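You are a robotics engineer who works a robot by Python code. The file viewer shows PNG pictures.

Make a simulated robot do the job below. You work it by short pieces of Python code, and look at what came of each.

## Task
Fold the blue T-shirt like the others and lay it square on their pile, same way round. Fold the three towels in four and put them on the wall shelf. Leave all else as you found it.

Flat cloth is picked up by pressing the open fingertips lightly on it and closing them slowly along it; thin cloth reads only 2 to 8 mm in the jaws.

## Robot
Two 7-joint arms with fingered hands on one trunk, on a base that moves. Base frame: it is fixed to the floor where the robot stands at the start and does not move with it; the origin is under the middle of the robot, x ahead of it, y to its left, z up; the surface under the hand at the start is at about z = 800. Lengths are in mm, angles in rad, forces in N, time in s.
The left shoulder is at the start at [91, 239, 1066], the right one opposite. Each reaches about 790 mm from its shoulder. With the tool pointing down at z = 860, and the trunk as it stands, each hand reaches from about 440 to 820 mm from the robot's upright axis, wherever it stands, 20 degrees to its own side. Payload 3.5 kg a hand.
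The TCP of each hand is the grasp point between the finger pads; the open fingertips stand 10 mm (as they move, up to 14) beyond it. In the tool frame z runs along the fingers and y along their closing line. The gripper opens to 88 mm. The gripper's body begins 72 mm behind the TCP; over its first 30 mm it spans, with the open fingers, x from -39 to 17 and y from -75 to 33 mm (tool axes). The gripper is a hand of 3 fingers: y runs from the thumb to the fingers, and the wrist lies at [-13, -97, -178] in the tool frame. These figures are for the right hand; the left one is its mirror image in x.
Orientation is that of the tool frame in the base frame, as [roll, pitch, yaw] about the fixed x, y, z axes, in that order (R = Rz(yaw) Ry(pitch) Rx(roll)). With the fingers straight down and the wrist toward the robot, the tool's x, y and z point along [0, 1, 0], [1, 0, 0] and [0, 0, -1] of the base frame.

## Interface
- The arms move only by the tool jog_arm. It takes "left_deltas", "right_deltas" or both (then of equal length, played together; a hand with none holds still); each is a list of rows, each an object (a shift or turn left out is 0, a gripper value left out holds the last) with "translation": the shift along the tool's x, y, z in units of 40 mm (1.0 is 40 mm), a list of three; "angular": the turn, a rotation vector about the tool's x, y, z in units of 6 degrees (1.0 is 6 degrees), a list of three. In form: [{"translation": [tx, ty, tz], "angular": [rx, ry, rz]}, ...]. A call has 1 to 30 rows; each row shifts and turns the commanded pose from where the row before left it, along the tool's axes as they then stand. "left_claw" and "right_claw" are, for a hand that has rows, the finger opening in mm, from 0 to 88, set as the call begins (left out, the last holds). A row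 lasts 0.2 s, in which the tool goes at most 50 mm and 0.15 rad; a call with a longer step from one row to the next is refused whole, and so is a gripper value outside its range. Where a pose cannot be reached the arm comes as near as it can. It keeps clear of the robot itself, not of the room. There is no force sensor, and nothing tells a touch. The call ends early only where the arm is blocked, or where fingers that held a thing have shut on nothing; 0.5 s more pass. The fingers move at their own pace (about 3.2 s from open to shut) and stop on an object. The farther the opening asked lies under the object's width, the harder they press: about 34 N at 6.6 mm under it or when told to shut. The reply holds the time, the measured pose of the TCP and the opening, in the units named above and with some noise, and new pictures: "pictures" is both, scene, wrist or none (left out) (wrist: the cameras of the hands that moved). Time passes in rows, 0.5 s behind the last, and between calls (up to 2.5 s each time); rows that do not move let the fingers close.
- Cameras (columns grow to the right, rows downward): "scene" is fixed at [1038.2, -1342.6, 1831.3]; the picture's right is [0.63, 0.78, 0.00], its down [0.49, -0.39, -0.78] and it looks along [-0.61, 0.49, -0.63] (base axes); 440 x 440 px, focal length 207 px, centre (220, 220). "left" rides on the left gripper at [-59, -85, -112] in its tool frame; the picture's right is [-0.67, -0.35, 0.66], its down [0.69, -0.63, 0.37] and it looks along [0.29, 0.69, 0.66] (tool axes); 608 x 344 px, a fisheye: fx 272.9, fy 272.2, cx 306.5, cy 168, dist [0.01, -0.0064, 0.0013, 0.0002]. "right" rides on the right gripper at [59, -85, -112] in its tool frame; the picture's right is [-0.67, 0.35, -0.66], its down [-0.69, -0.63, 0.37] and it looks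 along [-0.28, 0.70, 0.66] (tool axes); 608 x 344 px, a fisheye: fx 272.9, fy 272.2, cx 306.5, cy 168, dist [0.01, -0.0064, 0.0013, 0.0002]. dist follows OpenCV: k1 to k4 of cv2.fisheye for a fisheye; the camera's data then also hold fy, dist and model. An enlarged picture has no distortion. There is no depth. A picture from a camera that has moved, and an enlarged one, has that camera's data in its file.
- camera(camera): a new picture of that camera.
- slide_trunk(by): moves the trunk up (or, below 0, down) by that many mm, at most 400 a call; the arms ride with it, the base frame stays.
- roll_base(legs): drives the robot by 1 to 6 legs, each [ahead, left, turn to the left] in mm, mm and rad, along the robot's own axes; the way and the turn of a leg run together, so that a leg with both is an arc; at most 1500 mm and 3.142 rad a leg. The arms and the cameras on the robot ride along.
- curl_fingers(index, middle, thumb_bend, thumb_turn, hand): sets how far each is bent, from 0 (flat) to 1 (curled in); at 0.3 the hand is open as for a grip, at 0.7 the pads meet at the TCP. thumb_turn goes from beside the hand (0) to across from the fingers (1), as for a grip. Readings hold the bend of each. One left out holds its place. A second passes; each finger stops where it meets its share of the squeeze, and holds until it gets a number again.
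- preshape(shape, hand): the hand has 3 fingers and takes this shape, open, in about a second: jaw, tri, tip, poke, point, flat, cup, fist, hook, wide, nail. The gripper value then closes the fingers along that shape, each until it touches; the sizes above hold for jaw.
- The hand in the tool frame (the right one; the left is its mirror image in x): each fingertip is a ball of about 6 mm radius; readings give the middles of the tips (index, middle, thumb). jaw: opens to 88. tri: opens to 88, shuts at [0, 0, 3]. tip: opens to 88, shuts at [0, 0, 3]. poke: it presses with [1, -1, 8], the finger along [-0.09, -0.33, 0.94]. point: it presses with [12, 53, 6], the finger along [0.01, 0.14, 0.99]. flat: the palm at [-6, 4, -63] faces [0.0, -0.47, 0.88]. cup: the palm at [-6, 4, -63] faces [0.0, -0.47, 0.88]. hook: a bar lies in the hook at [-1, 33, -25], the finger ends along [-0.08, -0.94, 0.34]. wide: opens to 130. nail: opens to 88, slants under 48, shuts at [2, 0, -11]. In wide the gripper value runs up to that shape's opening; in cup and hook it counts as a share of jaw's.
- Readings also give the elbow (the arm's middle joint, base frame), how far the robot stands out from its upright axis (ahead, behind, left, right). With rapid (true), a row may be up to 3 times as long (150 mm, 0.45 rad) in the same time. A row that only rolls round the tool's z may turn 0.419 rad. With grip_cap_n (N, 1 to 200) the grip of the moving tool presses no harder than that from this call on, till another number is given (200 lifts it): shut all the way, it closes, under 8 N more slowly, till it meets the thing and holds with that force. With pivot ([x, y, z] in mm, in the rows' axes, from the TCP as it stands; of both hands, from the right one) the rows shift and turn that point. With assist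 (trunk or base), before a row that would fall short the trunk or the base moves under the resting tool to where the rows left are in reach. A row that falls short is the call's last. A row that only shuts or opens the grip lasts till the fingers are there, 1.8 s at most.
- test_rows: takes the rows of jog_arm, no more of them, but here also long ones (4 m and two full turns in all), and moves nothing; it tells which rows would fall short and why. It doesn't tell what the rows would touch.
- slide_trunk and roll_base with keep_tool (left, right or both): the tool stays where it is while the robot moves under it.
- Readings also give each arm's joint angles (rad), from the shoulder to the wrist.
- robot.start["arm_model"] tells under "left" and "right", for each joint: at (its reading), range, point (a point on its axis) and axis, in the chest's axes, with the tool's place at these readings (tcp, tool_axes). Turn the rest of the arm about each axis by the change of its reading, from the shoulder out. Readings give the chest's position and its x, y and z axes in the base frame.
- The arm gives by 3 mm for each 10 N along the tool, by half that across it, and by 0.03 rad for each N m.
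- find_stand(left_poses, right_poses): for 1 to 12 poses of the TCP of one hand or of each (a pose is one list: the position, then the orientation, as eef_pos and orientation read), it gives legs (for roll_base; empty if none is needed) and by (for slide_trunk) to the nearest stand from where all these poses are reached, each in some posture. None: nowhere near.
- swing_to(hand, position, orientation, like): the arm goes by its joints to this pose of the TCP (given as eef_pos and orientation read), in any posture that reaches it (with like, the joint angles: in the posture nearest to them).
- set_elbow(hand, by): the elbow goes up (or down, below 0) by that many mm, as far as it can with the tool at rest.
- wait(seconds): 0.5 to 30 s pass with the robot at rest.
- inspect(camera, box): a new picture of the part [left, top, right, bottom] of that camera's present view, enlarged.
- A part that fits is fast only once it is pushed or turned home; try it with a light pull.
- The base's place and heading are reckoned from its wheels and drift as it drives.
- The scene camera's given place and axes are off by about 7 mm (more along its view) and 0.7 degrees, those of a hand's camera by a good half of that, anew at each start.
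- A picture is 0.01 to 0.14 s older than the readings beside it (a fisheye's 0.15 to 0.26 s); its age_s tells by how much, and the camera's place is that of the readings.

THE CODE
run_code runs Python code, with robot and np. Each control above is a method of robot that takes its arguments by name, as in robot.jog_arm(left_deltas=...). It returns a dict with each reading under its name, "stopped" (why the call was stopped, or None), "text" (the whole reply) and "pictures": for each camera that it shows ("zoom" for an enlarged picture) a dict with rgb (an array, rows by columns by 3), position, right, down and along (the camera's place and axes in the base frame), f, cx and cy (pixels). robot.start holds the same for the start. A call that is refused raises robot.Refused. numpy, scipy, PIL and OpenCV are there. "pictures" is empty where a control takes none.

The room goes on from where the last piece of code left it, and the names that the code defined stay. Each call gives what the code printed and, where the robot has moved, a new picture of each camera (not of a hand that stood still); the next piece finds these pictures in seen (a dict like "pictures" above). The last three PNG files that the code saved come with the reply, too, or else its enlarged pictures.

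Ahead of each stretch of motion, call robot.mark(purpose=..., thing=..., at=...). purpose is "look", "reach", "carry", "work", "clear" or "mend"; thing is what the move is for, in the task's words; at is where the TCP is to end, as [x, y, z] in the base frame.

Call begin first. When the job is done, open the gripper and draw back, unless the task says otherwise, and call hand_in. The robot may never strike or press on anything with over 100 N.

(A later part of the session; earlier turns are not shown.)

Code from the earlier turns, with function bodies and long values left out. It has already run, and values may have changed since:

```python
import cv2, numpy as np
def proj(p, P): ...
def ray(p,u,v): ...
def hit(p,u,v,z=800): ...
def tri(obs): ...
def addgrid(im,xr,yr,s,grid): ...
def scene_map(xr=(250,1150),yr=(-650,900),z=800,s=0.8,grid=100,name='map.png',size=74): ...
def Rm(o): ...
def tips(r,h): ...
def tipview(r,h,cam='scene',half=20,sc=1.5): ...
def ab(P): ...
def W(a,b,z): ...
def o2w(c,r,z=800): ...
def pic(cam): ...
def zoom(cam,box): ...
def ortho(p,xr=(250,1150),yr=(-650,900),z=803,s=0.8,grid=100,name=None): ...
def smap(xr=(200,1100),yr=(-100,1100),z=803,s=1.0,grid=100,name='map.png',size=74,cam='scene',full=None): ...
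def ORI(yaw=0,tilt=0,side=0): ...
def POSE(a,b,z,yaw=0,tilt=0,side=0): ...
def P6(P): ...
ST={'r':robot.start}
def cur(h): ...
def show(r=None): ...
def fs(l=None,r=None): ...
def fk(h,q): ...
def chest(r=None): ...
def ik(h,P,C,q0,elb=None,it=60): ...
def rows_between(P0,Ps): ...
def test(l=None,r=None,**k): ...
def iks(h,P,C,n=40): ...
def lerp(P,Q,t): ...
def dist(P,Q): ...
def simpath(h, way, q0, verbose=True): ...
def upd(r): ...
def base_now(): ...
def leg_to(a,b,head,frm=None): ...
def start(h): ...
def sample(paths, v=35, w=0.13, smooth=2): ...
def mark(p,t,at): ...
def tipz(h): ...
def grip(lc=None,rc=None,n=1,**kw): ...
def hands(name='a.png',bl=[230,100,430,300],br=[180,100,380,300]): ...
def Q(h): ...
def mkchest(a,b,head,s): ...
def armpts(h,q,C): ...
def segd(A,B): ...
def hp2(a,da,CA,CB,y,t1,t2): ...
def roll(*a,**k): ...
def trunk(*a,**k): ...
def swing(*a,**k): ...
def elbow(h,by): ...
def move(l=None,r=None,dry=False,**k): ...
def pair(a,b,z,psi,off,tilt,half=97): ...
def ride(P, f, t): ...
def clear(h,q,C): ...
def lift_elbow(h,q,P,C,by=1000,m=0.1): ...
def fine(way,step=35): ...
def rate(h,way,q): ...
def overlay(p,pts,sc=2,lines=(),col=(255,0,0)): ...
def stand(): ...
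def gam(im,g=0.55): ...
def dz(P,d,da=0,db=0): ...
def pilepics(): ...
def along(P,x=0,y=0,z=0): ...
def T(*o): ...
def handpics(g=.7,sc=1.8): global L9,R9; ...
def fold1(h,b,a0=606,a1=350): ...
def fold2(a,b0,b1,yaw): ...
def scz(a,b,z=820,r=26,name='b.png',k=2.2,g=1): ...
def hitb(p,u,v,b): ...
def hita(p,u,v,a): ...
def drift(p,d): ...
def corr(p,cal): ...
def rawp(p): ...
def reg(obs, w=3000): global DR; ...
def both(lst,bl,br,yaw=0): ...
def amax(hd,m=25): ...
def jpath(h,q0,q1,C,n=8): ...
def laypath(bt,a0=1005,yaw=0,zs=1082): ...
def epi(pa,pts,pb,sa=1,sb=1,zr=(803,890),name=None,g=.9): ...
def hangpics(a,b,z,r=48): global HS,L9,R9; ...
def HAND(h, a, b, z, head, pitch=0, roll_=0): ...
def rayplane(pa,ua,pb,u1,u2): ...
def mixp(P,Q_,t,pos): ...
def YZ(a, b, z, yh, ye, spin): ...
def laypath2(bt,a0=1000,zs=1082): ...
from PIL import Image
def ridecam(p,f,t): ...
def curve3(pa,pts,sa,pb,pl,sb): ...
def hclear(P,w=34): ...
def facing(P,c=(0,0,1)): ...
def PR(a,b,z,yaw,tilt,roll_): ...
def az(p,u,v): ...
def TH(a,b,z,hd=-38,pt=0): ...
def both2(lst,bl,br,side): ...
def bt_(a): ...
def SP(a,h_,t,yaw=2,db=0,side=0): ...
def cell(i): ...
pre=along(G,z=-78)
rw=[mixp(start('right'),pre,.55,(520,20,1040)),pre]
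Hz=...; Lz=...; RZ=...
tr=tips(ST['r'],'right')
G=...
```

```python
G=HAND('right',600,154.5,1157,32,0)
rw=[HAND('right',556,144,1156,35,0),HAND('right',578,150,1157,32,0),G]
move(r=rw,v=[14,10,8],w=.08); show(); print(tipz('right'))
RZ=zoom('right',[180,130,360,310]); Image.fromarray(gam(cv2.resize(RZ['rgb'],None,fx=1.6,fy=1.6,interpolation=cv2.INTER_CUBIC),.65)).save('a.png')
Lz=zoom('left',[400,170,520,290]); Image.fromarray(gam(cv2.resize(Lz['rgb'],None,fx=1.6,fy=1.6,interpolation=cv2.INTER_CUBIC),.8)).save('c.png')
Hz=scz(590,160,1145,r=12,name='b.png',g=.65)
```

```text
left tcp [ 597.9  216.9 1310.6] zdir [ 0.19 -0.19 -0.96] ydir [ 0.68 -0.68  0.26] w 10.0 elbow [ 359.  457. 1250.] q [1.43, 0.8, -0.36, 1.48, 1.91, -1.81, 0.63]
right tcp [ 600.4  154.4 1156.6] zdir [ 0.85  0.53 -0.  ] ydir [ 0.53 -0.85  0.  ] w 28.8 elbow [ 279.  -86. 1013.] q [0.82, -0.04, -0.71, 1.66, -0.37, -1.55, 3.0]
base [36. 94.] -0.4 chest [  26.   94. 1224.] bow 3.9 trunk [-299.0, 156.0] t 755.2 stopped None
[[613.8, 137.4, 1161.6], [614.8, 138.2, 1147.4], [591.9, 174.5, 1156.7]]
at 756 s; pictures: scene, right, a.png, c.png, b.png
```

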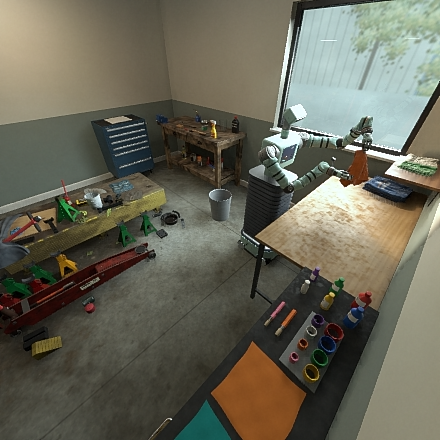

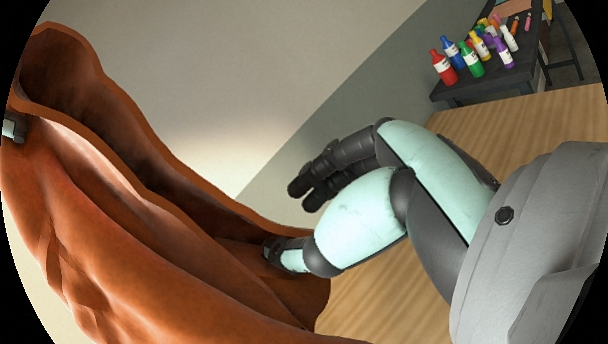

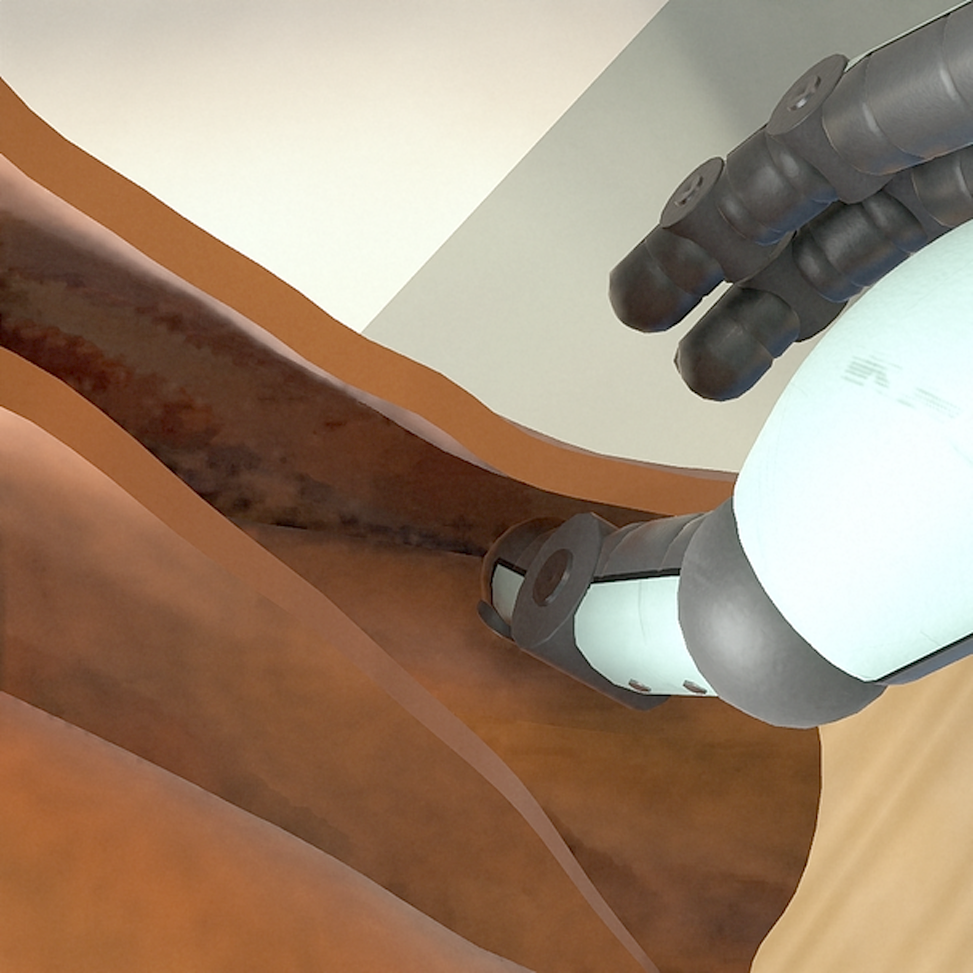

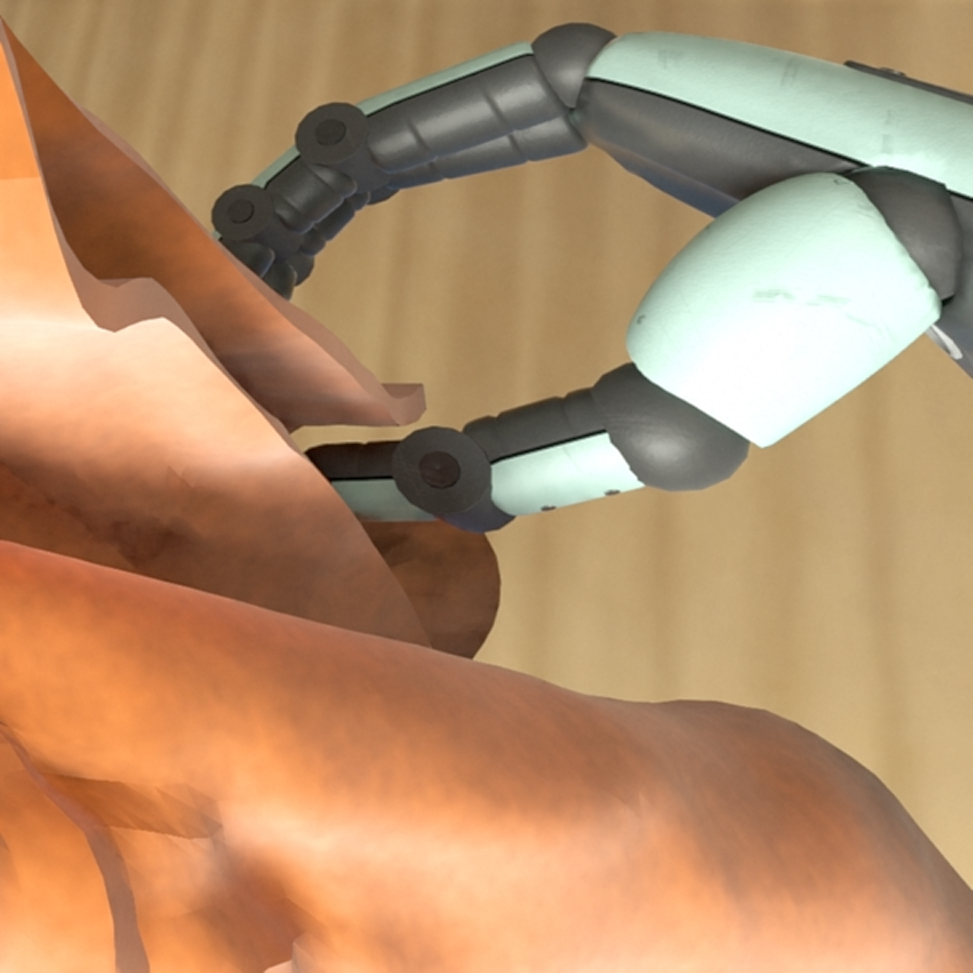

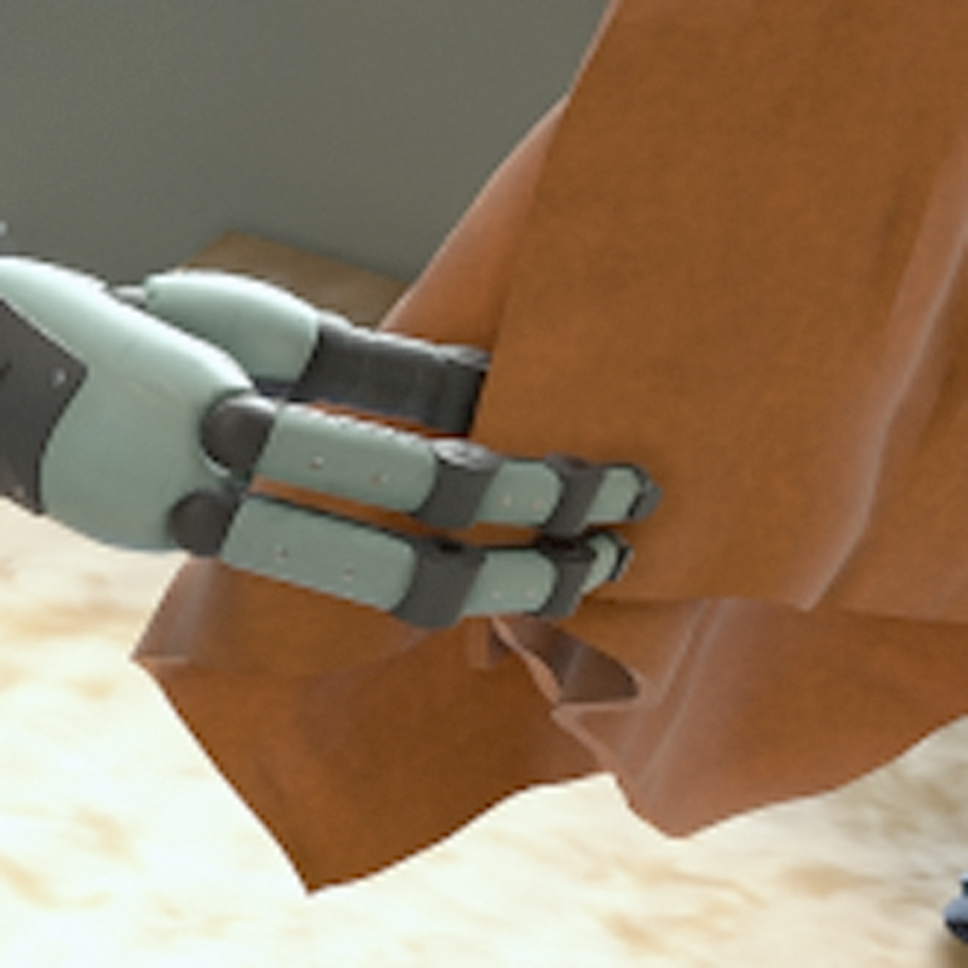

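```python
show()
G2=along(start('right'),y=-3,x=-1)
move(r=[G2],hold=6,rc=0,grip_cap_n=15); print(ST['r']['right_fingertips'],ST['r']['right_grip_width'])
RZ=zoom('right',[180,130,360,310]); Image.fromarray(gam(cv2.resize(RZ['rgb'],None,fx=1.6,fy=1.6,interpolation=cv2.INTER_CUBIC),.65)).save('a.png')
Hz=scz(590,160,1145,r=12,name='b.png',g=.65)
```

```text
left tcp [ 597.9  216.9 1310.6] zdir [ 0.19 -0.19 -0.96] ydir [ 0.68 -0.68  0.26] w 10.0 elbow [ 359.  457. 1250.] q [1.43, 0.8, -0.36, 1.48, 1.91, -1.81, 0.63]
right tcp [ 600.4  154.4 1156.6] zdir [ 0.85  0.53 -0.  ] ydir [ 0.53 -0.85  0.  ] w 28.8 elbow [ 279.  -86. 1013.] q [0.82, -0.04, -0.71, 1.66, -0.37, -1.55, 3.0]
base [36. 94.] -0.4 chest [  26.   94. 1224.] bow 3.9 trunk [-299.0, 156.0] t 755.2 stopped None
[[6.5, 3.4, 3.9], [-10.8, 2.0, 4.3], [2.0, -9.2, 3.3]] 0.0
at 758 s; pictures: scene, right, a.png, b.png
```

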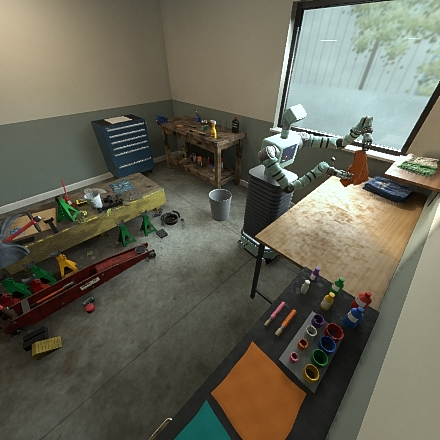

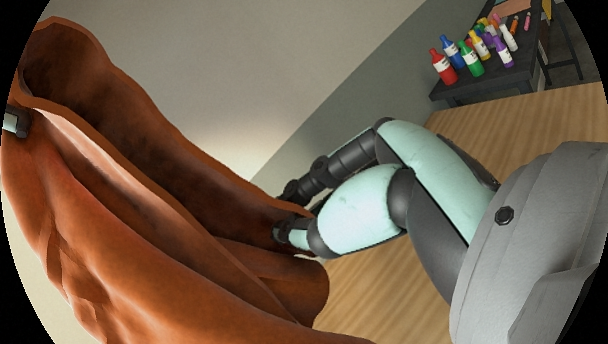

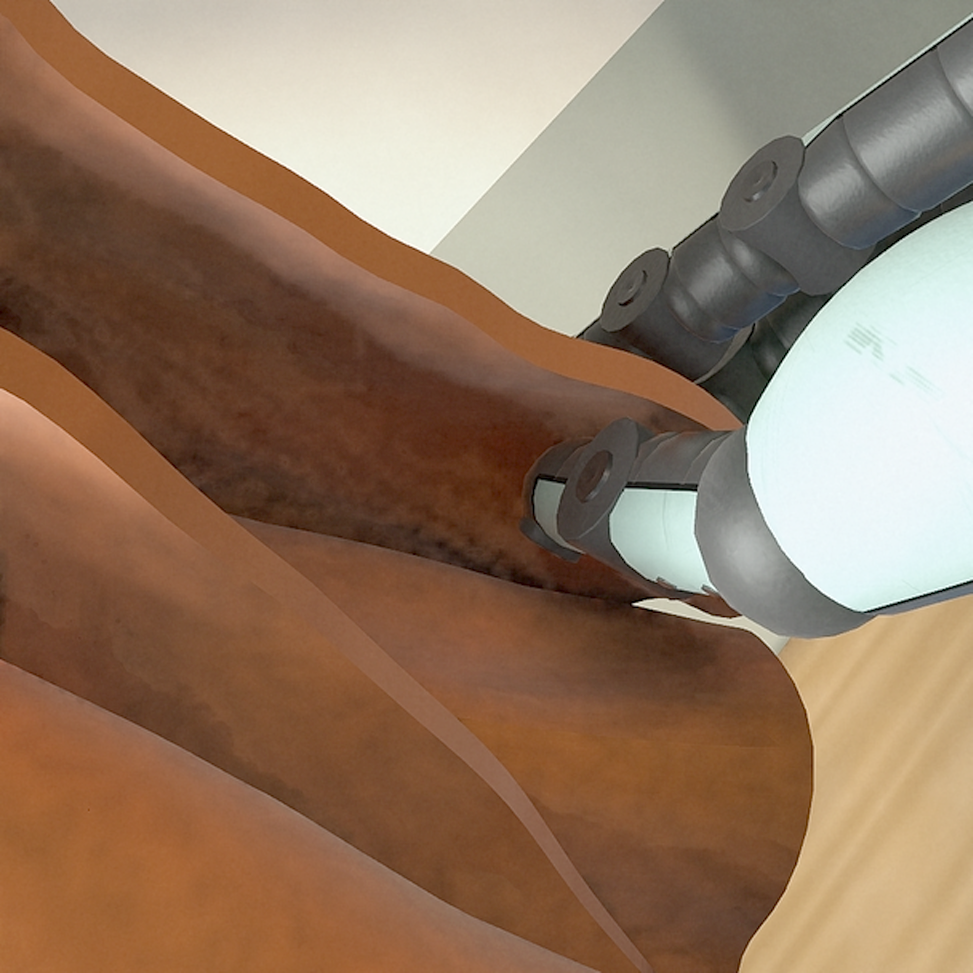

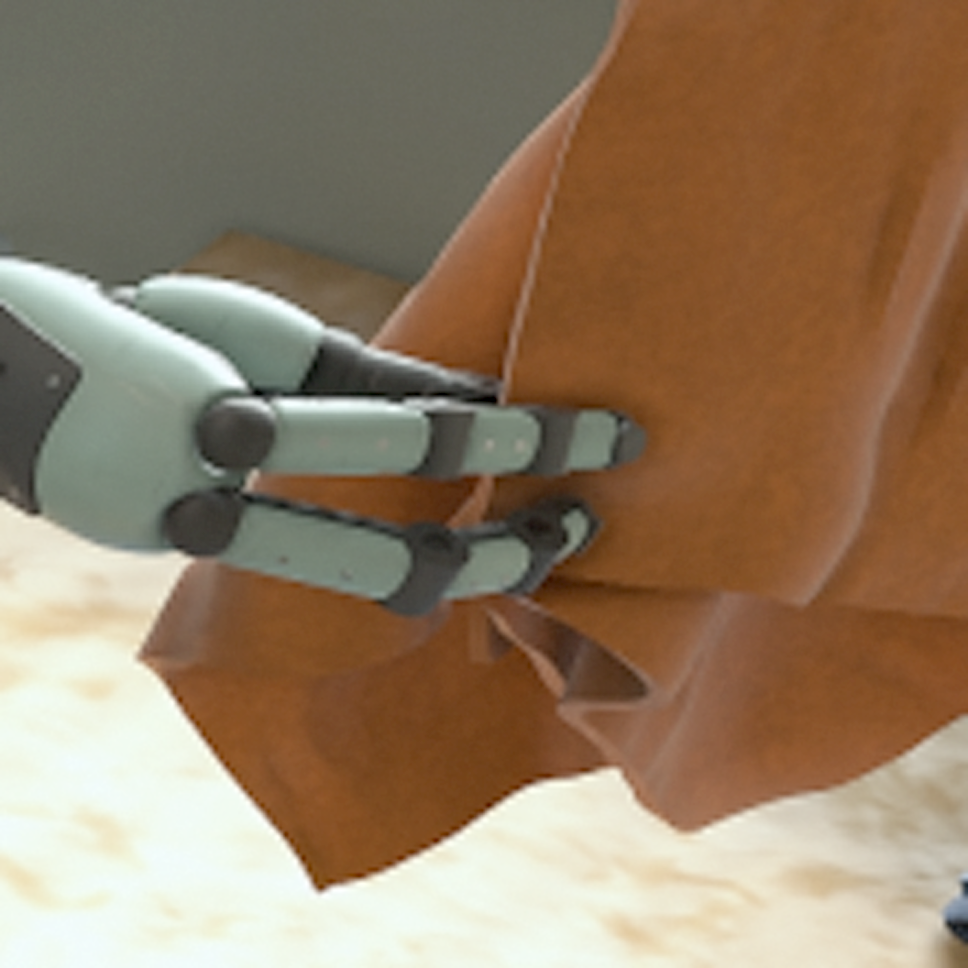

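```python
L0_=start('left'); R0_=start('right')
RH3=PR(570,0,1455,-82,52,-77); Rm1=POSE(582,-8,1305,-5,55); Lrel=POSE(575,88,1320,-78,68)
lw=[mixp(L0_,Lrel,.25,(592,190,1305)),mixp(L0_,Lrel,.5,(585,150,1305)),mixp(L0_,Lrel,.78,(580,115,1312)),Lrel]
rw=[mixp(R0_,Rm1,.5,(592,57,1220)),Rm1,mixp(Rm1,RH3,.5,(575,-18,1395)),RH3]
print([round(dist(a,b)[0]) for a,b in zip(lw,rw)])
sl=simpath('left',[(start('left'),chest())]+[(P,chest()) for P in lw],Q('left'))
sr=simpath('right',[(start('right'),chest())]+[(P,chest()) for P in rw],Q('right'))
move(lw,rw,dry=True,v=22,w=.12)
```

```text
[158, 158, 157, 161]
  left [ 598.  217. 1311.] q [ 1.43  0.8  -0.36  1.46  1.9  -1.8   0.62] elb [ 359.  456. 1248.] margin 0.96 err 0.1
  left [ 592.  190. 1305.] q [ 1.27  0.72 -0.21  1.56  1.84 -1.59  0.44] elb [ 358.  453. 1197.] margin 0.95 err 0.0
  left [ 585.  150. 1305.] q [ 1.16  0.57 -0.11  1.61  1.79 -1.41  0.24] elb [ 359.  425. 1149.] margin 0.90 err 0.0
  left [ 580.  115. 1312.] q [ 1.08  0.38 -0.    1.58  1.85 -1.27 -0.07] elb [ 356.  382. 1110.] margin 0.78 err 0.0
  left [ 575.   88. 1320.] q [ 1.07  0.22  0.07  1.5   1.98 -1.22 -0.34] elb [ 352.  341. 1092.] margin 0.62 err 0.0
  right [ 598.  157. 1156.] q [ 0.8  -0.08 -0.68  1.64 -0.42 -1.5   2.97] elb [ 272.  -77. 1009.] margin 0.03 err 0.3
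  right [ 592.   57. 1220.] q [ 0.92  0.24 -0.6   1.99  0.04 -1.77  2.16] elb [ 317. -165. 1047.] margin 0.16 err 0.0
  right [ 582.   -8. 1305.] q [ 1.18  0.5  -0.52  2.08  0.51 -2.    1.51] elb [ 357. -220. 1141.] margin 0.43 err 0.6
  right [ 575.  -18. 1395.] q [ 1.57  0.23 -0.28  1.65  0.9  -2.69  1.28] elb [ 382. -111. 1238.] margin 0.17 err 0.0
  right [ 570.   -0. 1455.] q [ 1.99  0.08 -0.24  0.88  0.8  -2.81  1.03] elb [ 344.  -31. 1346.] margin 0.03 err 0.2
23 rows: every row is in reach
at 758 s; pictures: scene
```

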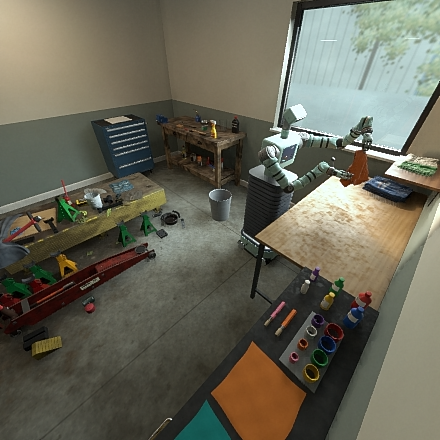

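```python
mark('mend','orange towel',RH3)
move(lw,rw,v=22,w=.12,hold=1); show()
hangpics(575,90,1230,r=40)
```

```text
left tcp [ 573.9   89.  1320. ] zdir [ 0.19 -0.91 -0.38] ydir [ 0.08 -0.37  0.93] w 9.6 elbow [ 352.  344. 1091.] q [1.06, 0.23, 0.06, 1.52, 1.98, -1.22, -0.33]
right tcp [5.7040e+02 1.0000e-01 1.4543e+03] zdir [ 0.11 -0.78 -0.62] ydir [ 0.98 -0.    0.18] w 0.0 elbow [ 344.  -33. 1346.] q [1.99, 0.09, -0.24, 0.9, 0.87, -2.87, 1.09]
base [36. 94.] -0.4 chest [  26.   94. 1223.] bow 4.0 trunk [-299.0, 156.0] t 764.0 stopped None
at 765 s; pictures: scene, right, left, b.png, c.png
```

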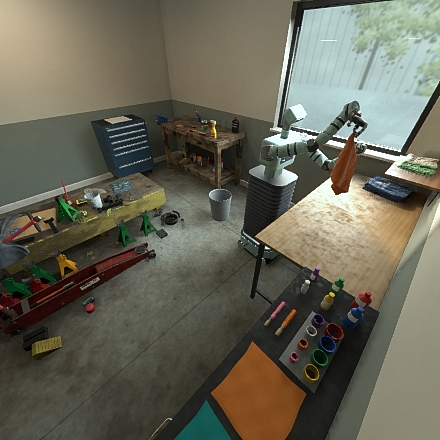

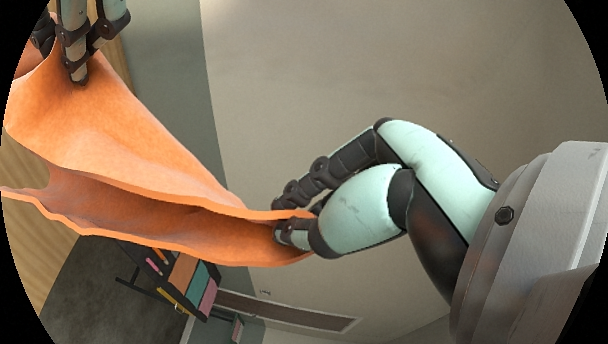

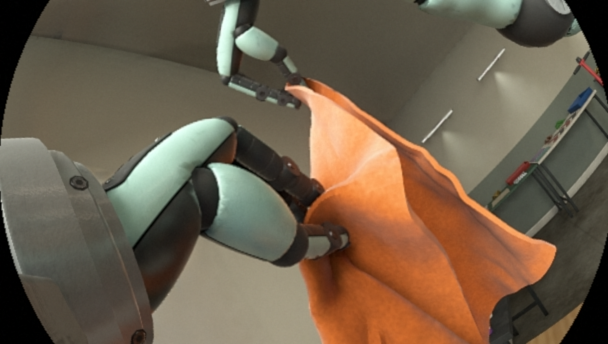

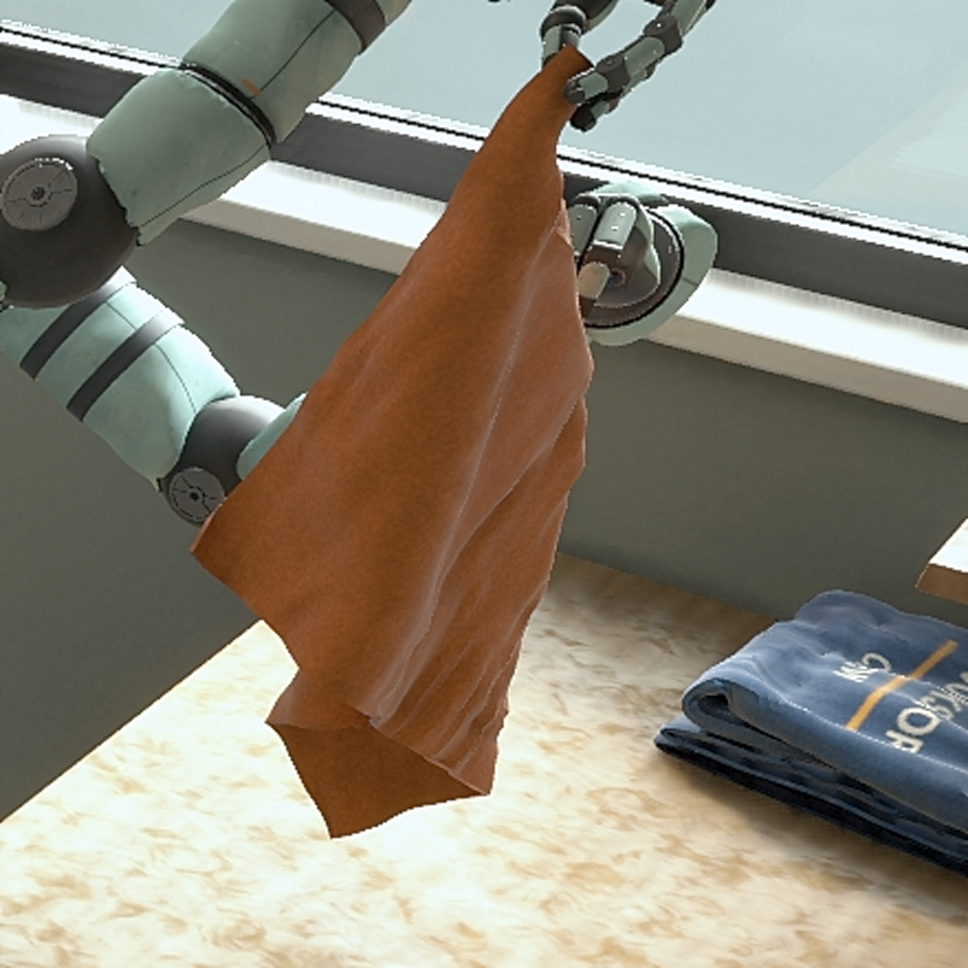

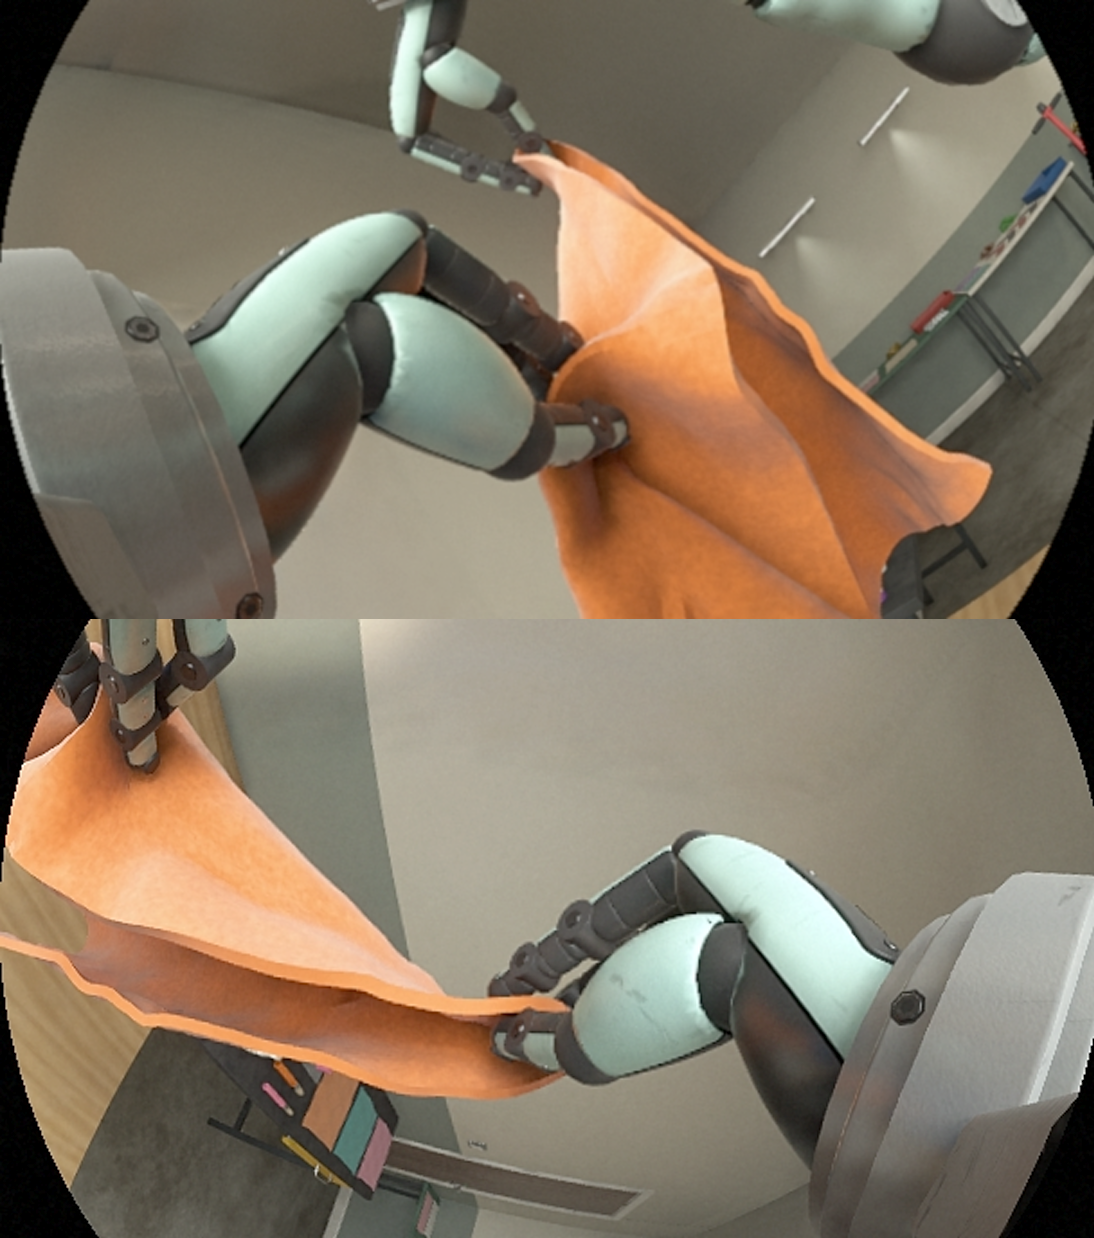

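```python
L0_=start('left'); LP=HAND('left',520,205,1090,-50,6)
lw=[along(L0_,z=-4),along(L0_,z=-45),mixp(L0_,LP,.5,(545,195,1230)),LP]
simpath('left',[(start('left'),chest())]+[(P,chest()) for P in lw],Q('left'))
if move(lw,dry=True,v=[.8,16,28,24],w=.12):
    mark('mend','orange towel',LP)
    move(lw,v=[.8,16,28,24],w=.12,lc=40,hold=2); show()
    HS=scz(570,20,1210,r=40,name='b.png',g=.75)
    L9=pic('left'); Image.fromarray(gam(cv2.resize(L9['rgb'],None,fx=2,fy=2,interpolation=cv2.INTER_CUBIC),.9)).save('c.png')
```

```text
left [ 575.   88. 1320.] q [ 1.07  0.23  0.06  1.5   1.98 -1.22 -0.34] elb [ 352.  342. 1091.] margin 0.63 err 0.1
  left [ 574.   92. 1321.] q [ 1.07  0.23  0.07  1.51  1.99 -1.22 -0.34] elb [ 352.  345. 1092.] margin 0.64 err 0.0
  left [ 566.  129. 1337.] q [ 1.06  0.32  0.1   1.54  2.06 -1.27 -0.27] elb [ 353.  370. 1097.] margin 0.68 err 0.0
  left [ 545.  195. 1230.] q [ 0.5   0.15  0.13  2.09  1.27 -0.9   0.58] elb [228. 364. 964.] margin 0.43 err 0.0
  left [ 520.  205. 1090.] q [ 0.08 -0.37  0.02  2.28  0.49 -1.03  1.26] elb [ 96. 223. 941.] margin 0.03 err 0.2
23 rows: every row is in reach
left tcp [ 518.9  206.4 1089.4] zdir [ 0.64 -0.76 -0.1 ] ydir [0.77 0.64 0.  ] w 40.9 elbow [ 99. 295. 924.] q [0.09, -0.11, -0.11, 2.3, 0.36, -0.99, 1.59]
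right tcp [ 5.7010e+02 -3.0000e-01  1.4537e+03] zdir [ 0.11 -0.78 -0.62] ydir [ 0.98 -0.    0.18] w 0.0 elbow [ 344.  -34. 1346.] q [1.98, 0.09, -0.25, 0.9, 0.87, -2.87, 1.09]
base [36. 94.] -0.4 chest [  25.   93. 1224.] bow 3.9 trunk [-299.0, 156.0] t 773.5 stopped None
at 774 s; pictures: scene, left, b.png, c.png
```

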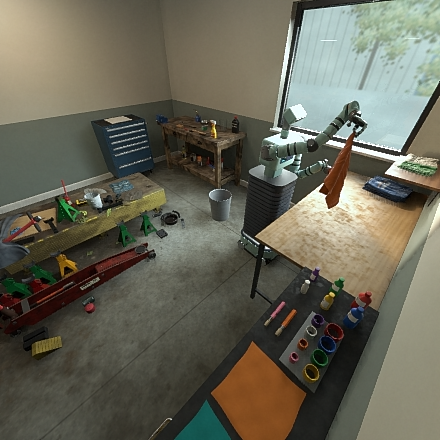

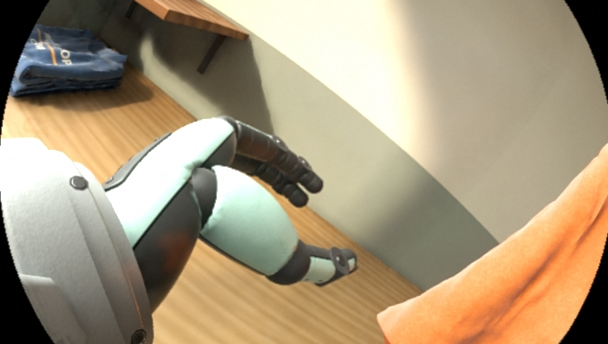

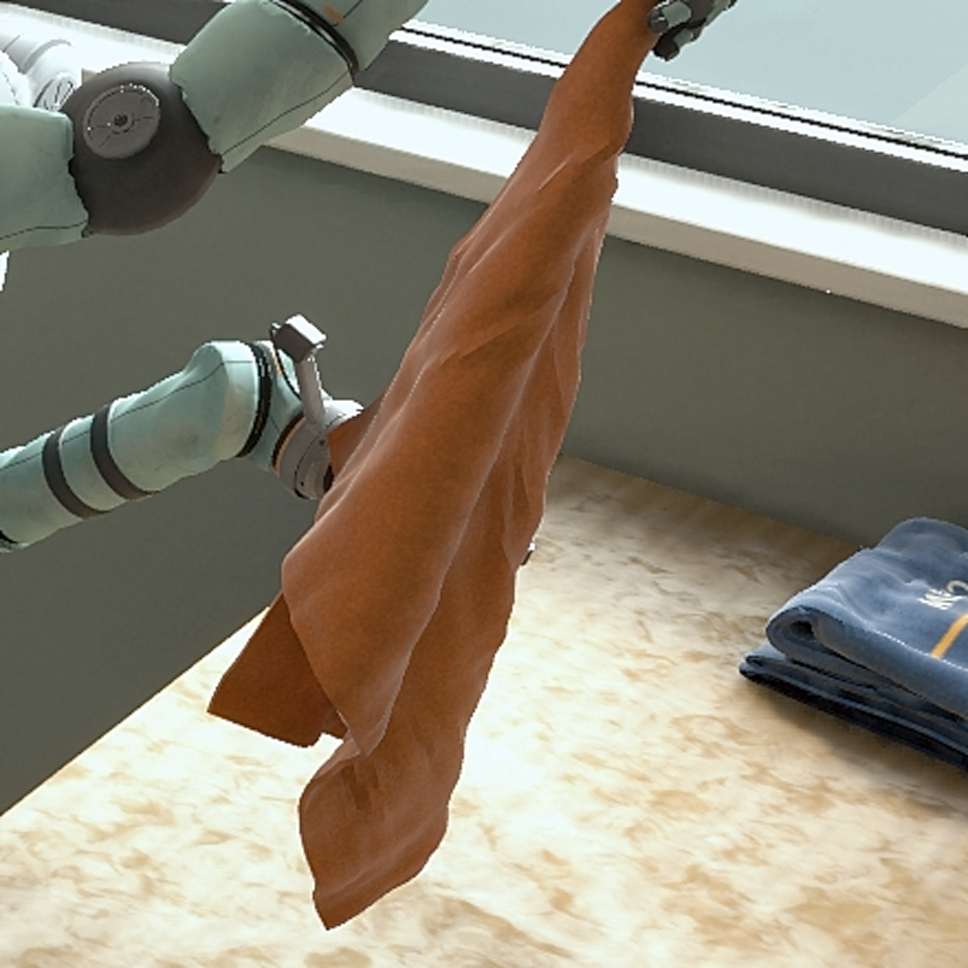

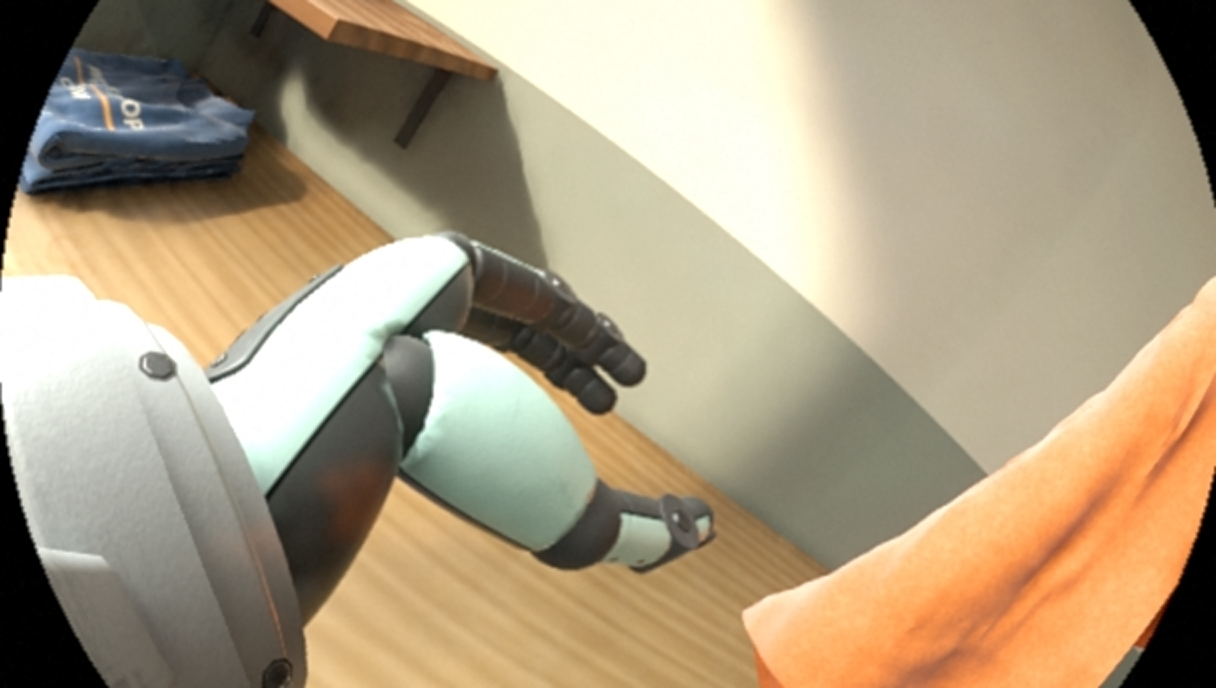

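```python
A=cur('right')[0]
for nm,(u,v) in dict(C1=(208,712),mid=(308,745),C2=(330,928),C3=(328,430),x=(372,753)).items():
    print(nm,[(hitb(HS,u/2.2,v/2.2,b).round().tolist(),round(np.linalg.norm(W(*hitb(HS,u/2.2,v/2.2,b))-A))) for b in (-60,-30,0,30,60)])
print(T((L9,745/2,610/2),(HS,345/2.2,740/2.2)),T((L9,745/2,610/2),(HS,308/2.2,745/2.2)))
for t in (200,230,260,290,320):
    X=L9['position']+ray(L9,745/2,610/2)*t; print(t,ab(X).round(),round(np.linalg.norm(X-A)),(proj(HS,X)*2.2).round())
R9=pic('right'); Image.fromarray(gam(cv2.resize(R9['rgb'],None,fx=2,fy=2,interpolation=cv2.INTER_CUBIC),.9)).save('a.png')
Hz=scz(540,10,1080,r=18,name='b.png',g=.6)
```

```text
C1 [([495.0, -60.0, 1065.0], 400), ([484.0, -30.0, 1048.0], 415), ([474.0, 0.0, 1031.0], 433), ([464.0, 30.0, 1014.0], 453), ([454.0, 60.0, 997.0], 475)]
mid [([553.0, -60.0, 1071.0], 388), ([544.0, -30.0, 1054.0], 402), ([535.0, -0.0, 1037.0], 419), ([526.0, 30.0, 1020.0], 437), ([517.0, 60.0, 1003.0], 458)]
C2 [([601.0, -60.0, 969.0], 489), ([593.0, -30.0, 950.0], 505), ([585.0, -0.0, 931.0], 523), ([577.0, 30.0, 911.0], 543), ([569.0, 60.0, 892.0], 565)]
C3 [([504.0, -60.0, 1244.0], 228), ([494.0, -30.0, 1231.0], 237), ([484.0, -0.0, 1218.0], 251), ([474.0, 30.0, 1205.0], 269), ([464.0, 60.0, 1191.0], 289)]
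x [([586.0, -60.0, 1081.0], 378), ([578.0, -30.0, 1064.0], 391), ([569.0, -0.0, 1048.0], 406), ([561.0, 30.0, 1031.0], 424), ([553.0, 60.0, 1014.0], 444)]
([548.0, 92.0, 1017.0], 24.9) ([538.0, 88.0, 1014.0], 34.9)
200 [ 526.  132. 1058.] 420 [409. 633.]
230 [ 547.  117. 1042.] 428 [423. 676.]
260 [ 568.  102. 1027.] 438 [437. 720.]
290 [ 589.   87. 1012.] 450 [451. 765.]
320 [610.  72. 997.] 464 [466. 810.]
at 778 s; pictures: a.png, b.png
```

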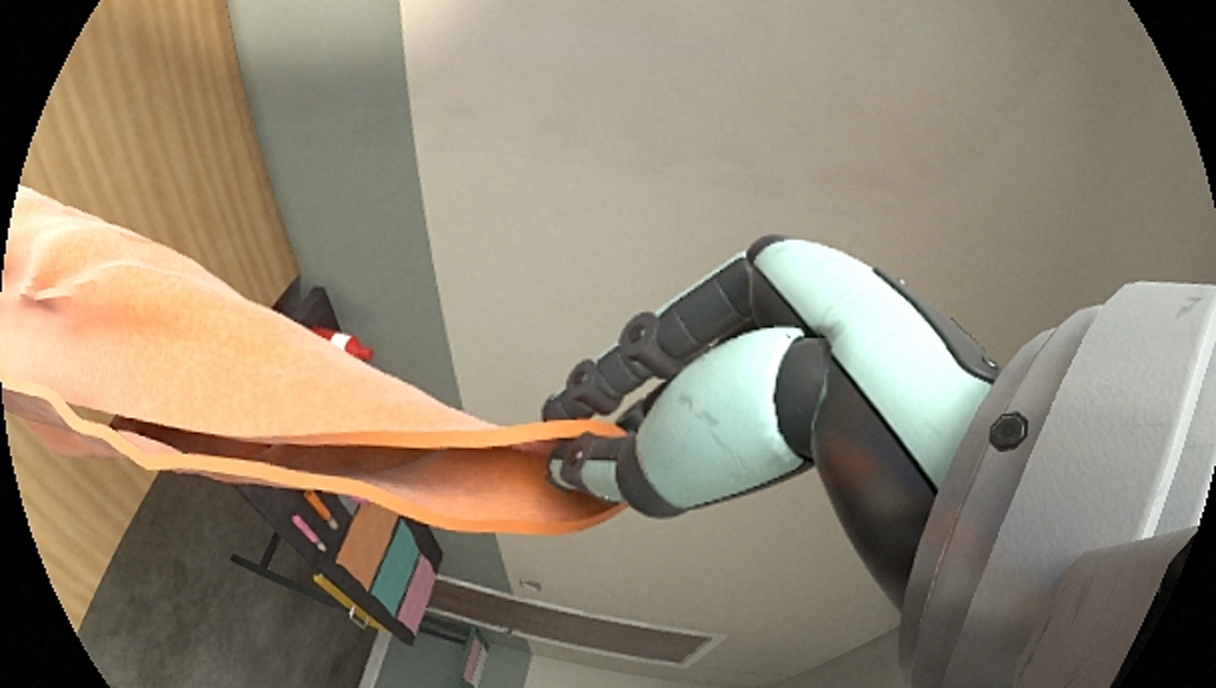

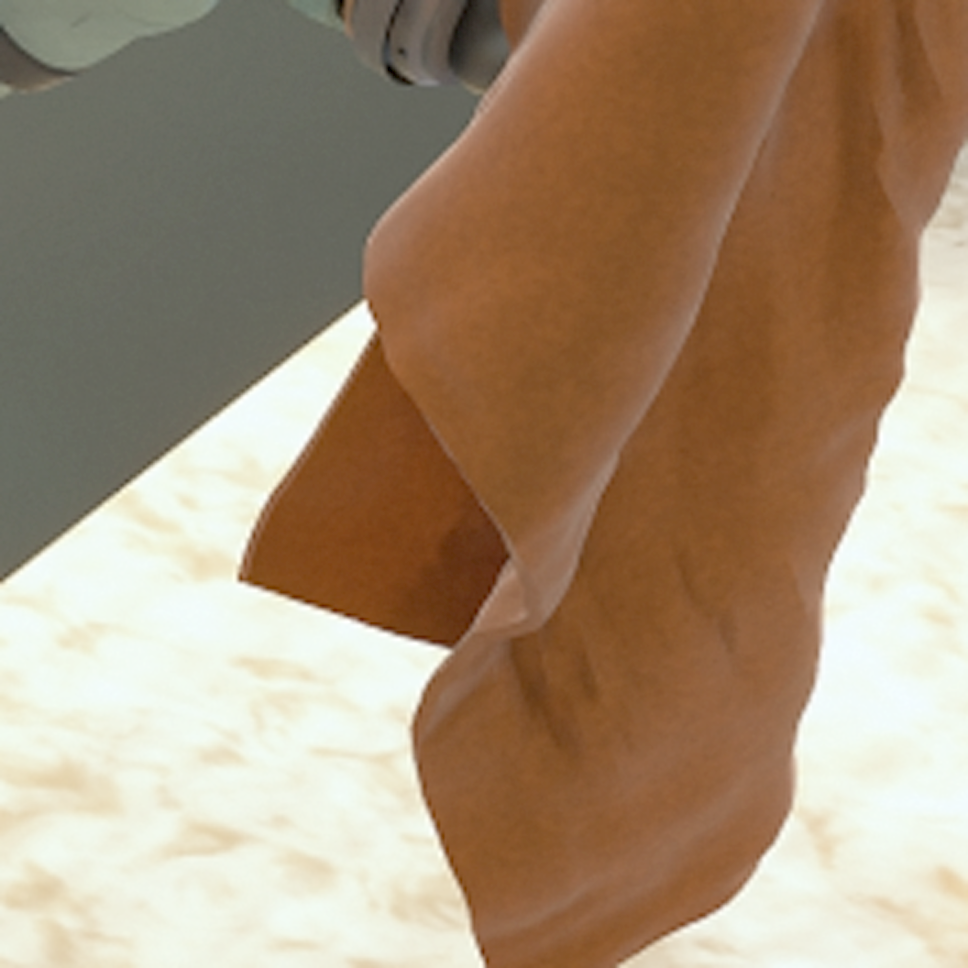

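```python
upd(robot.wait(seconds=5))
ims=[]
for k in range(3):
    Hz=scz(540,10,1120,r=26,name=None); ims.append(gam(Hz['rgb'],.65)); robot.wait(seconds=.5)
Image.fromarray(np.hstack(ims)).save('a.png')
HS=scz(560,10,1190,r=38,name='b.png',g=.7)
L9=pic('left'); R9=pic('right'); Image.fromarray(gam(np.vstack([cv2.resize(x['rgb'],None,fx=1.8,fy=1.8,interpolation=cv2.INTER_CUBIC) for x in (L9,R9)]),.9)).save('c.png')
```

```text
at 787 s; pictures: scene, a.png, b.png, c.png
```

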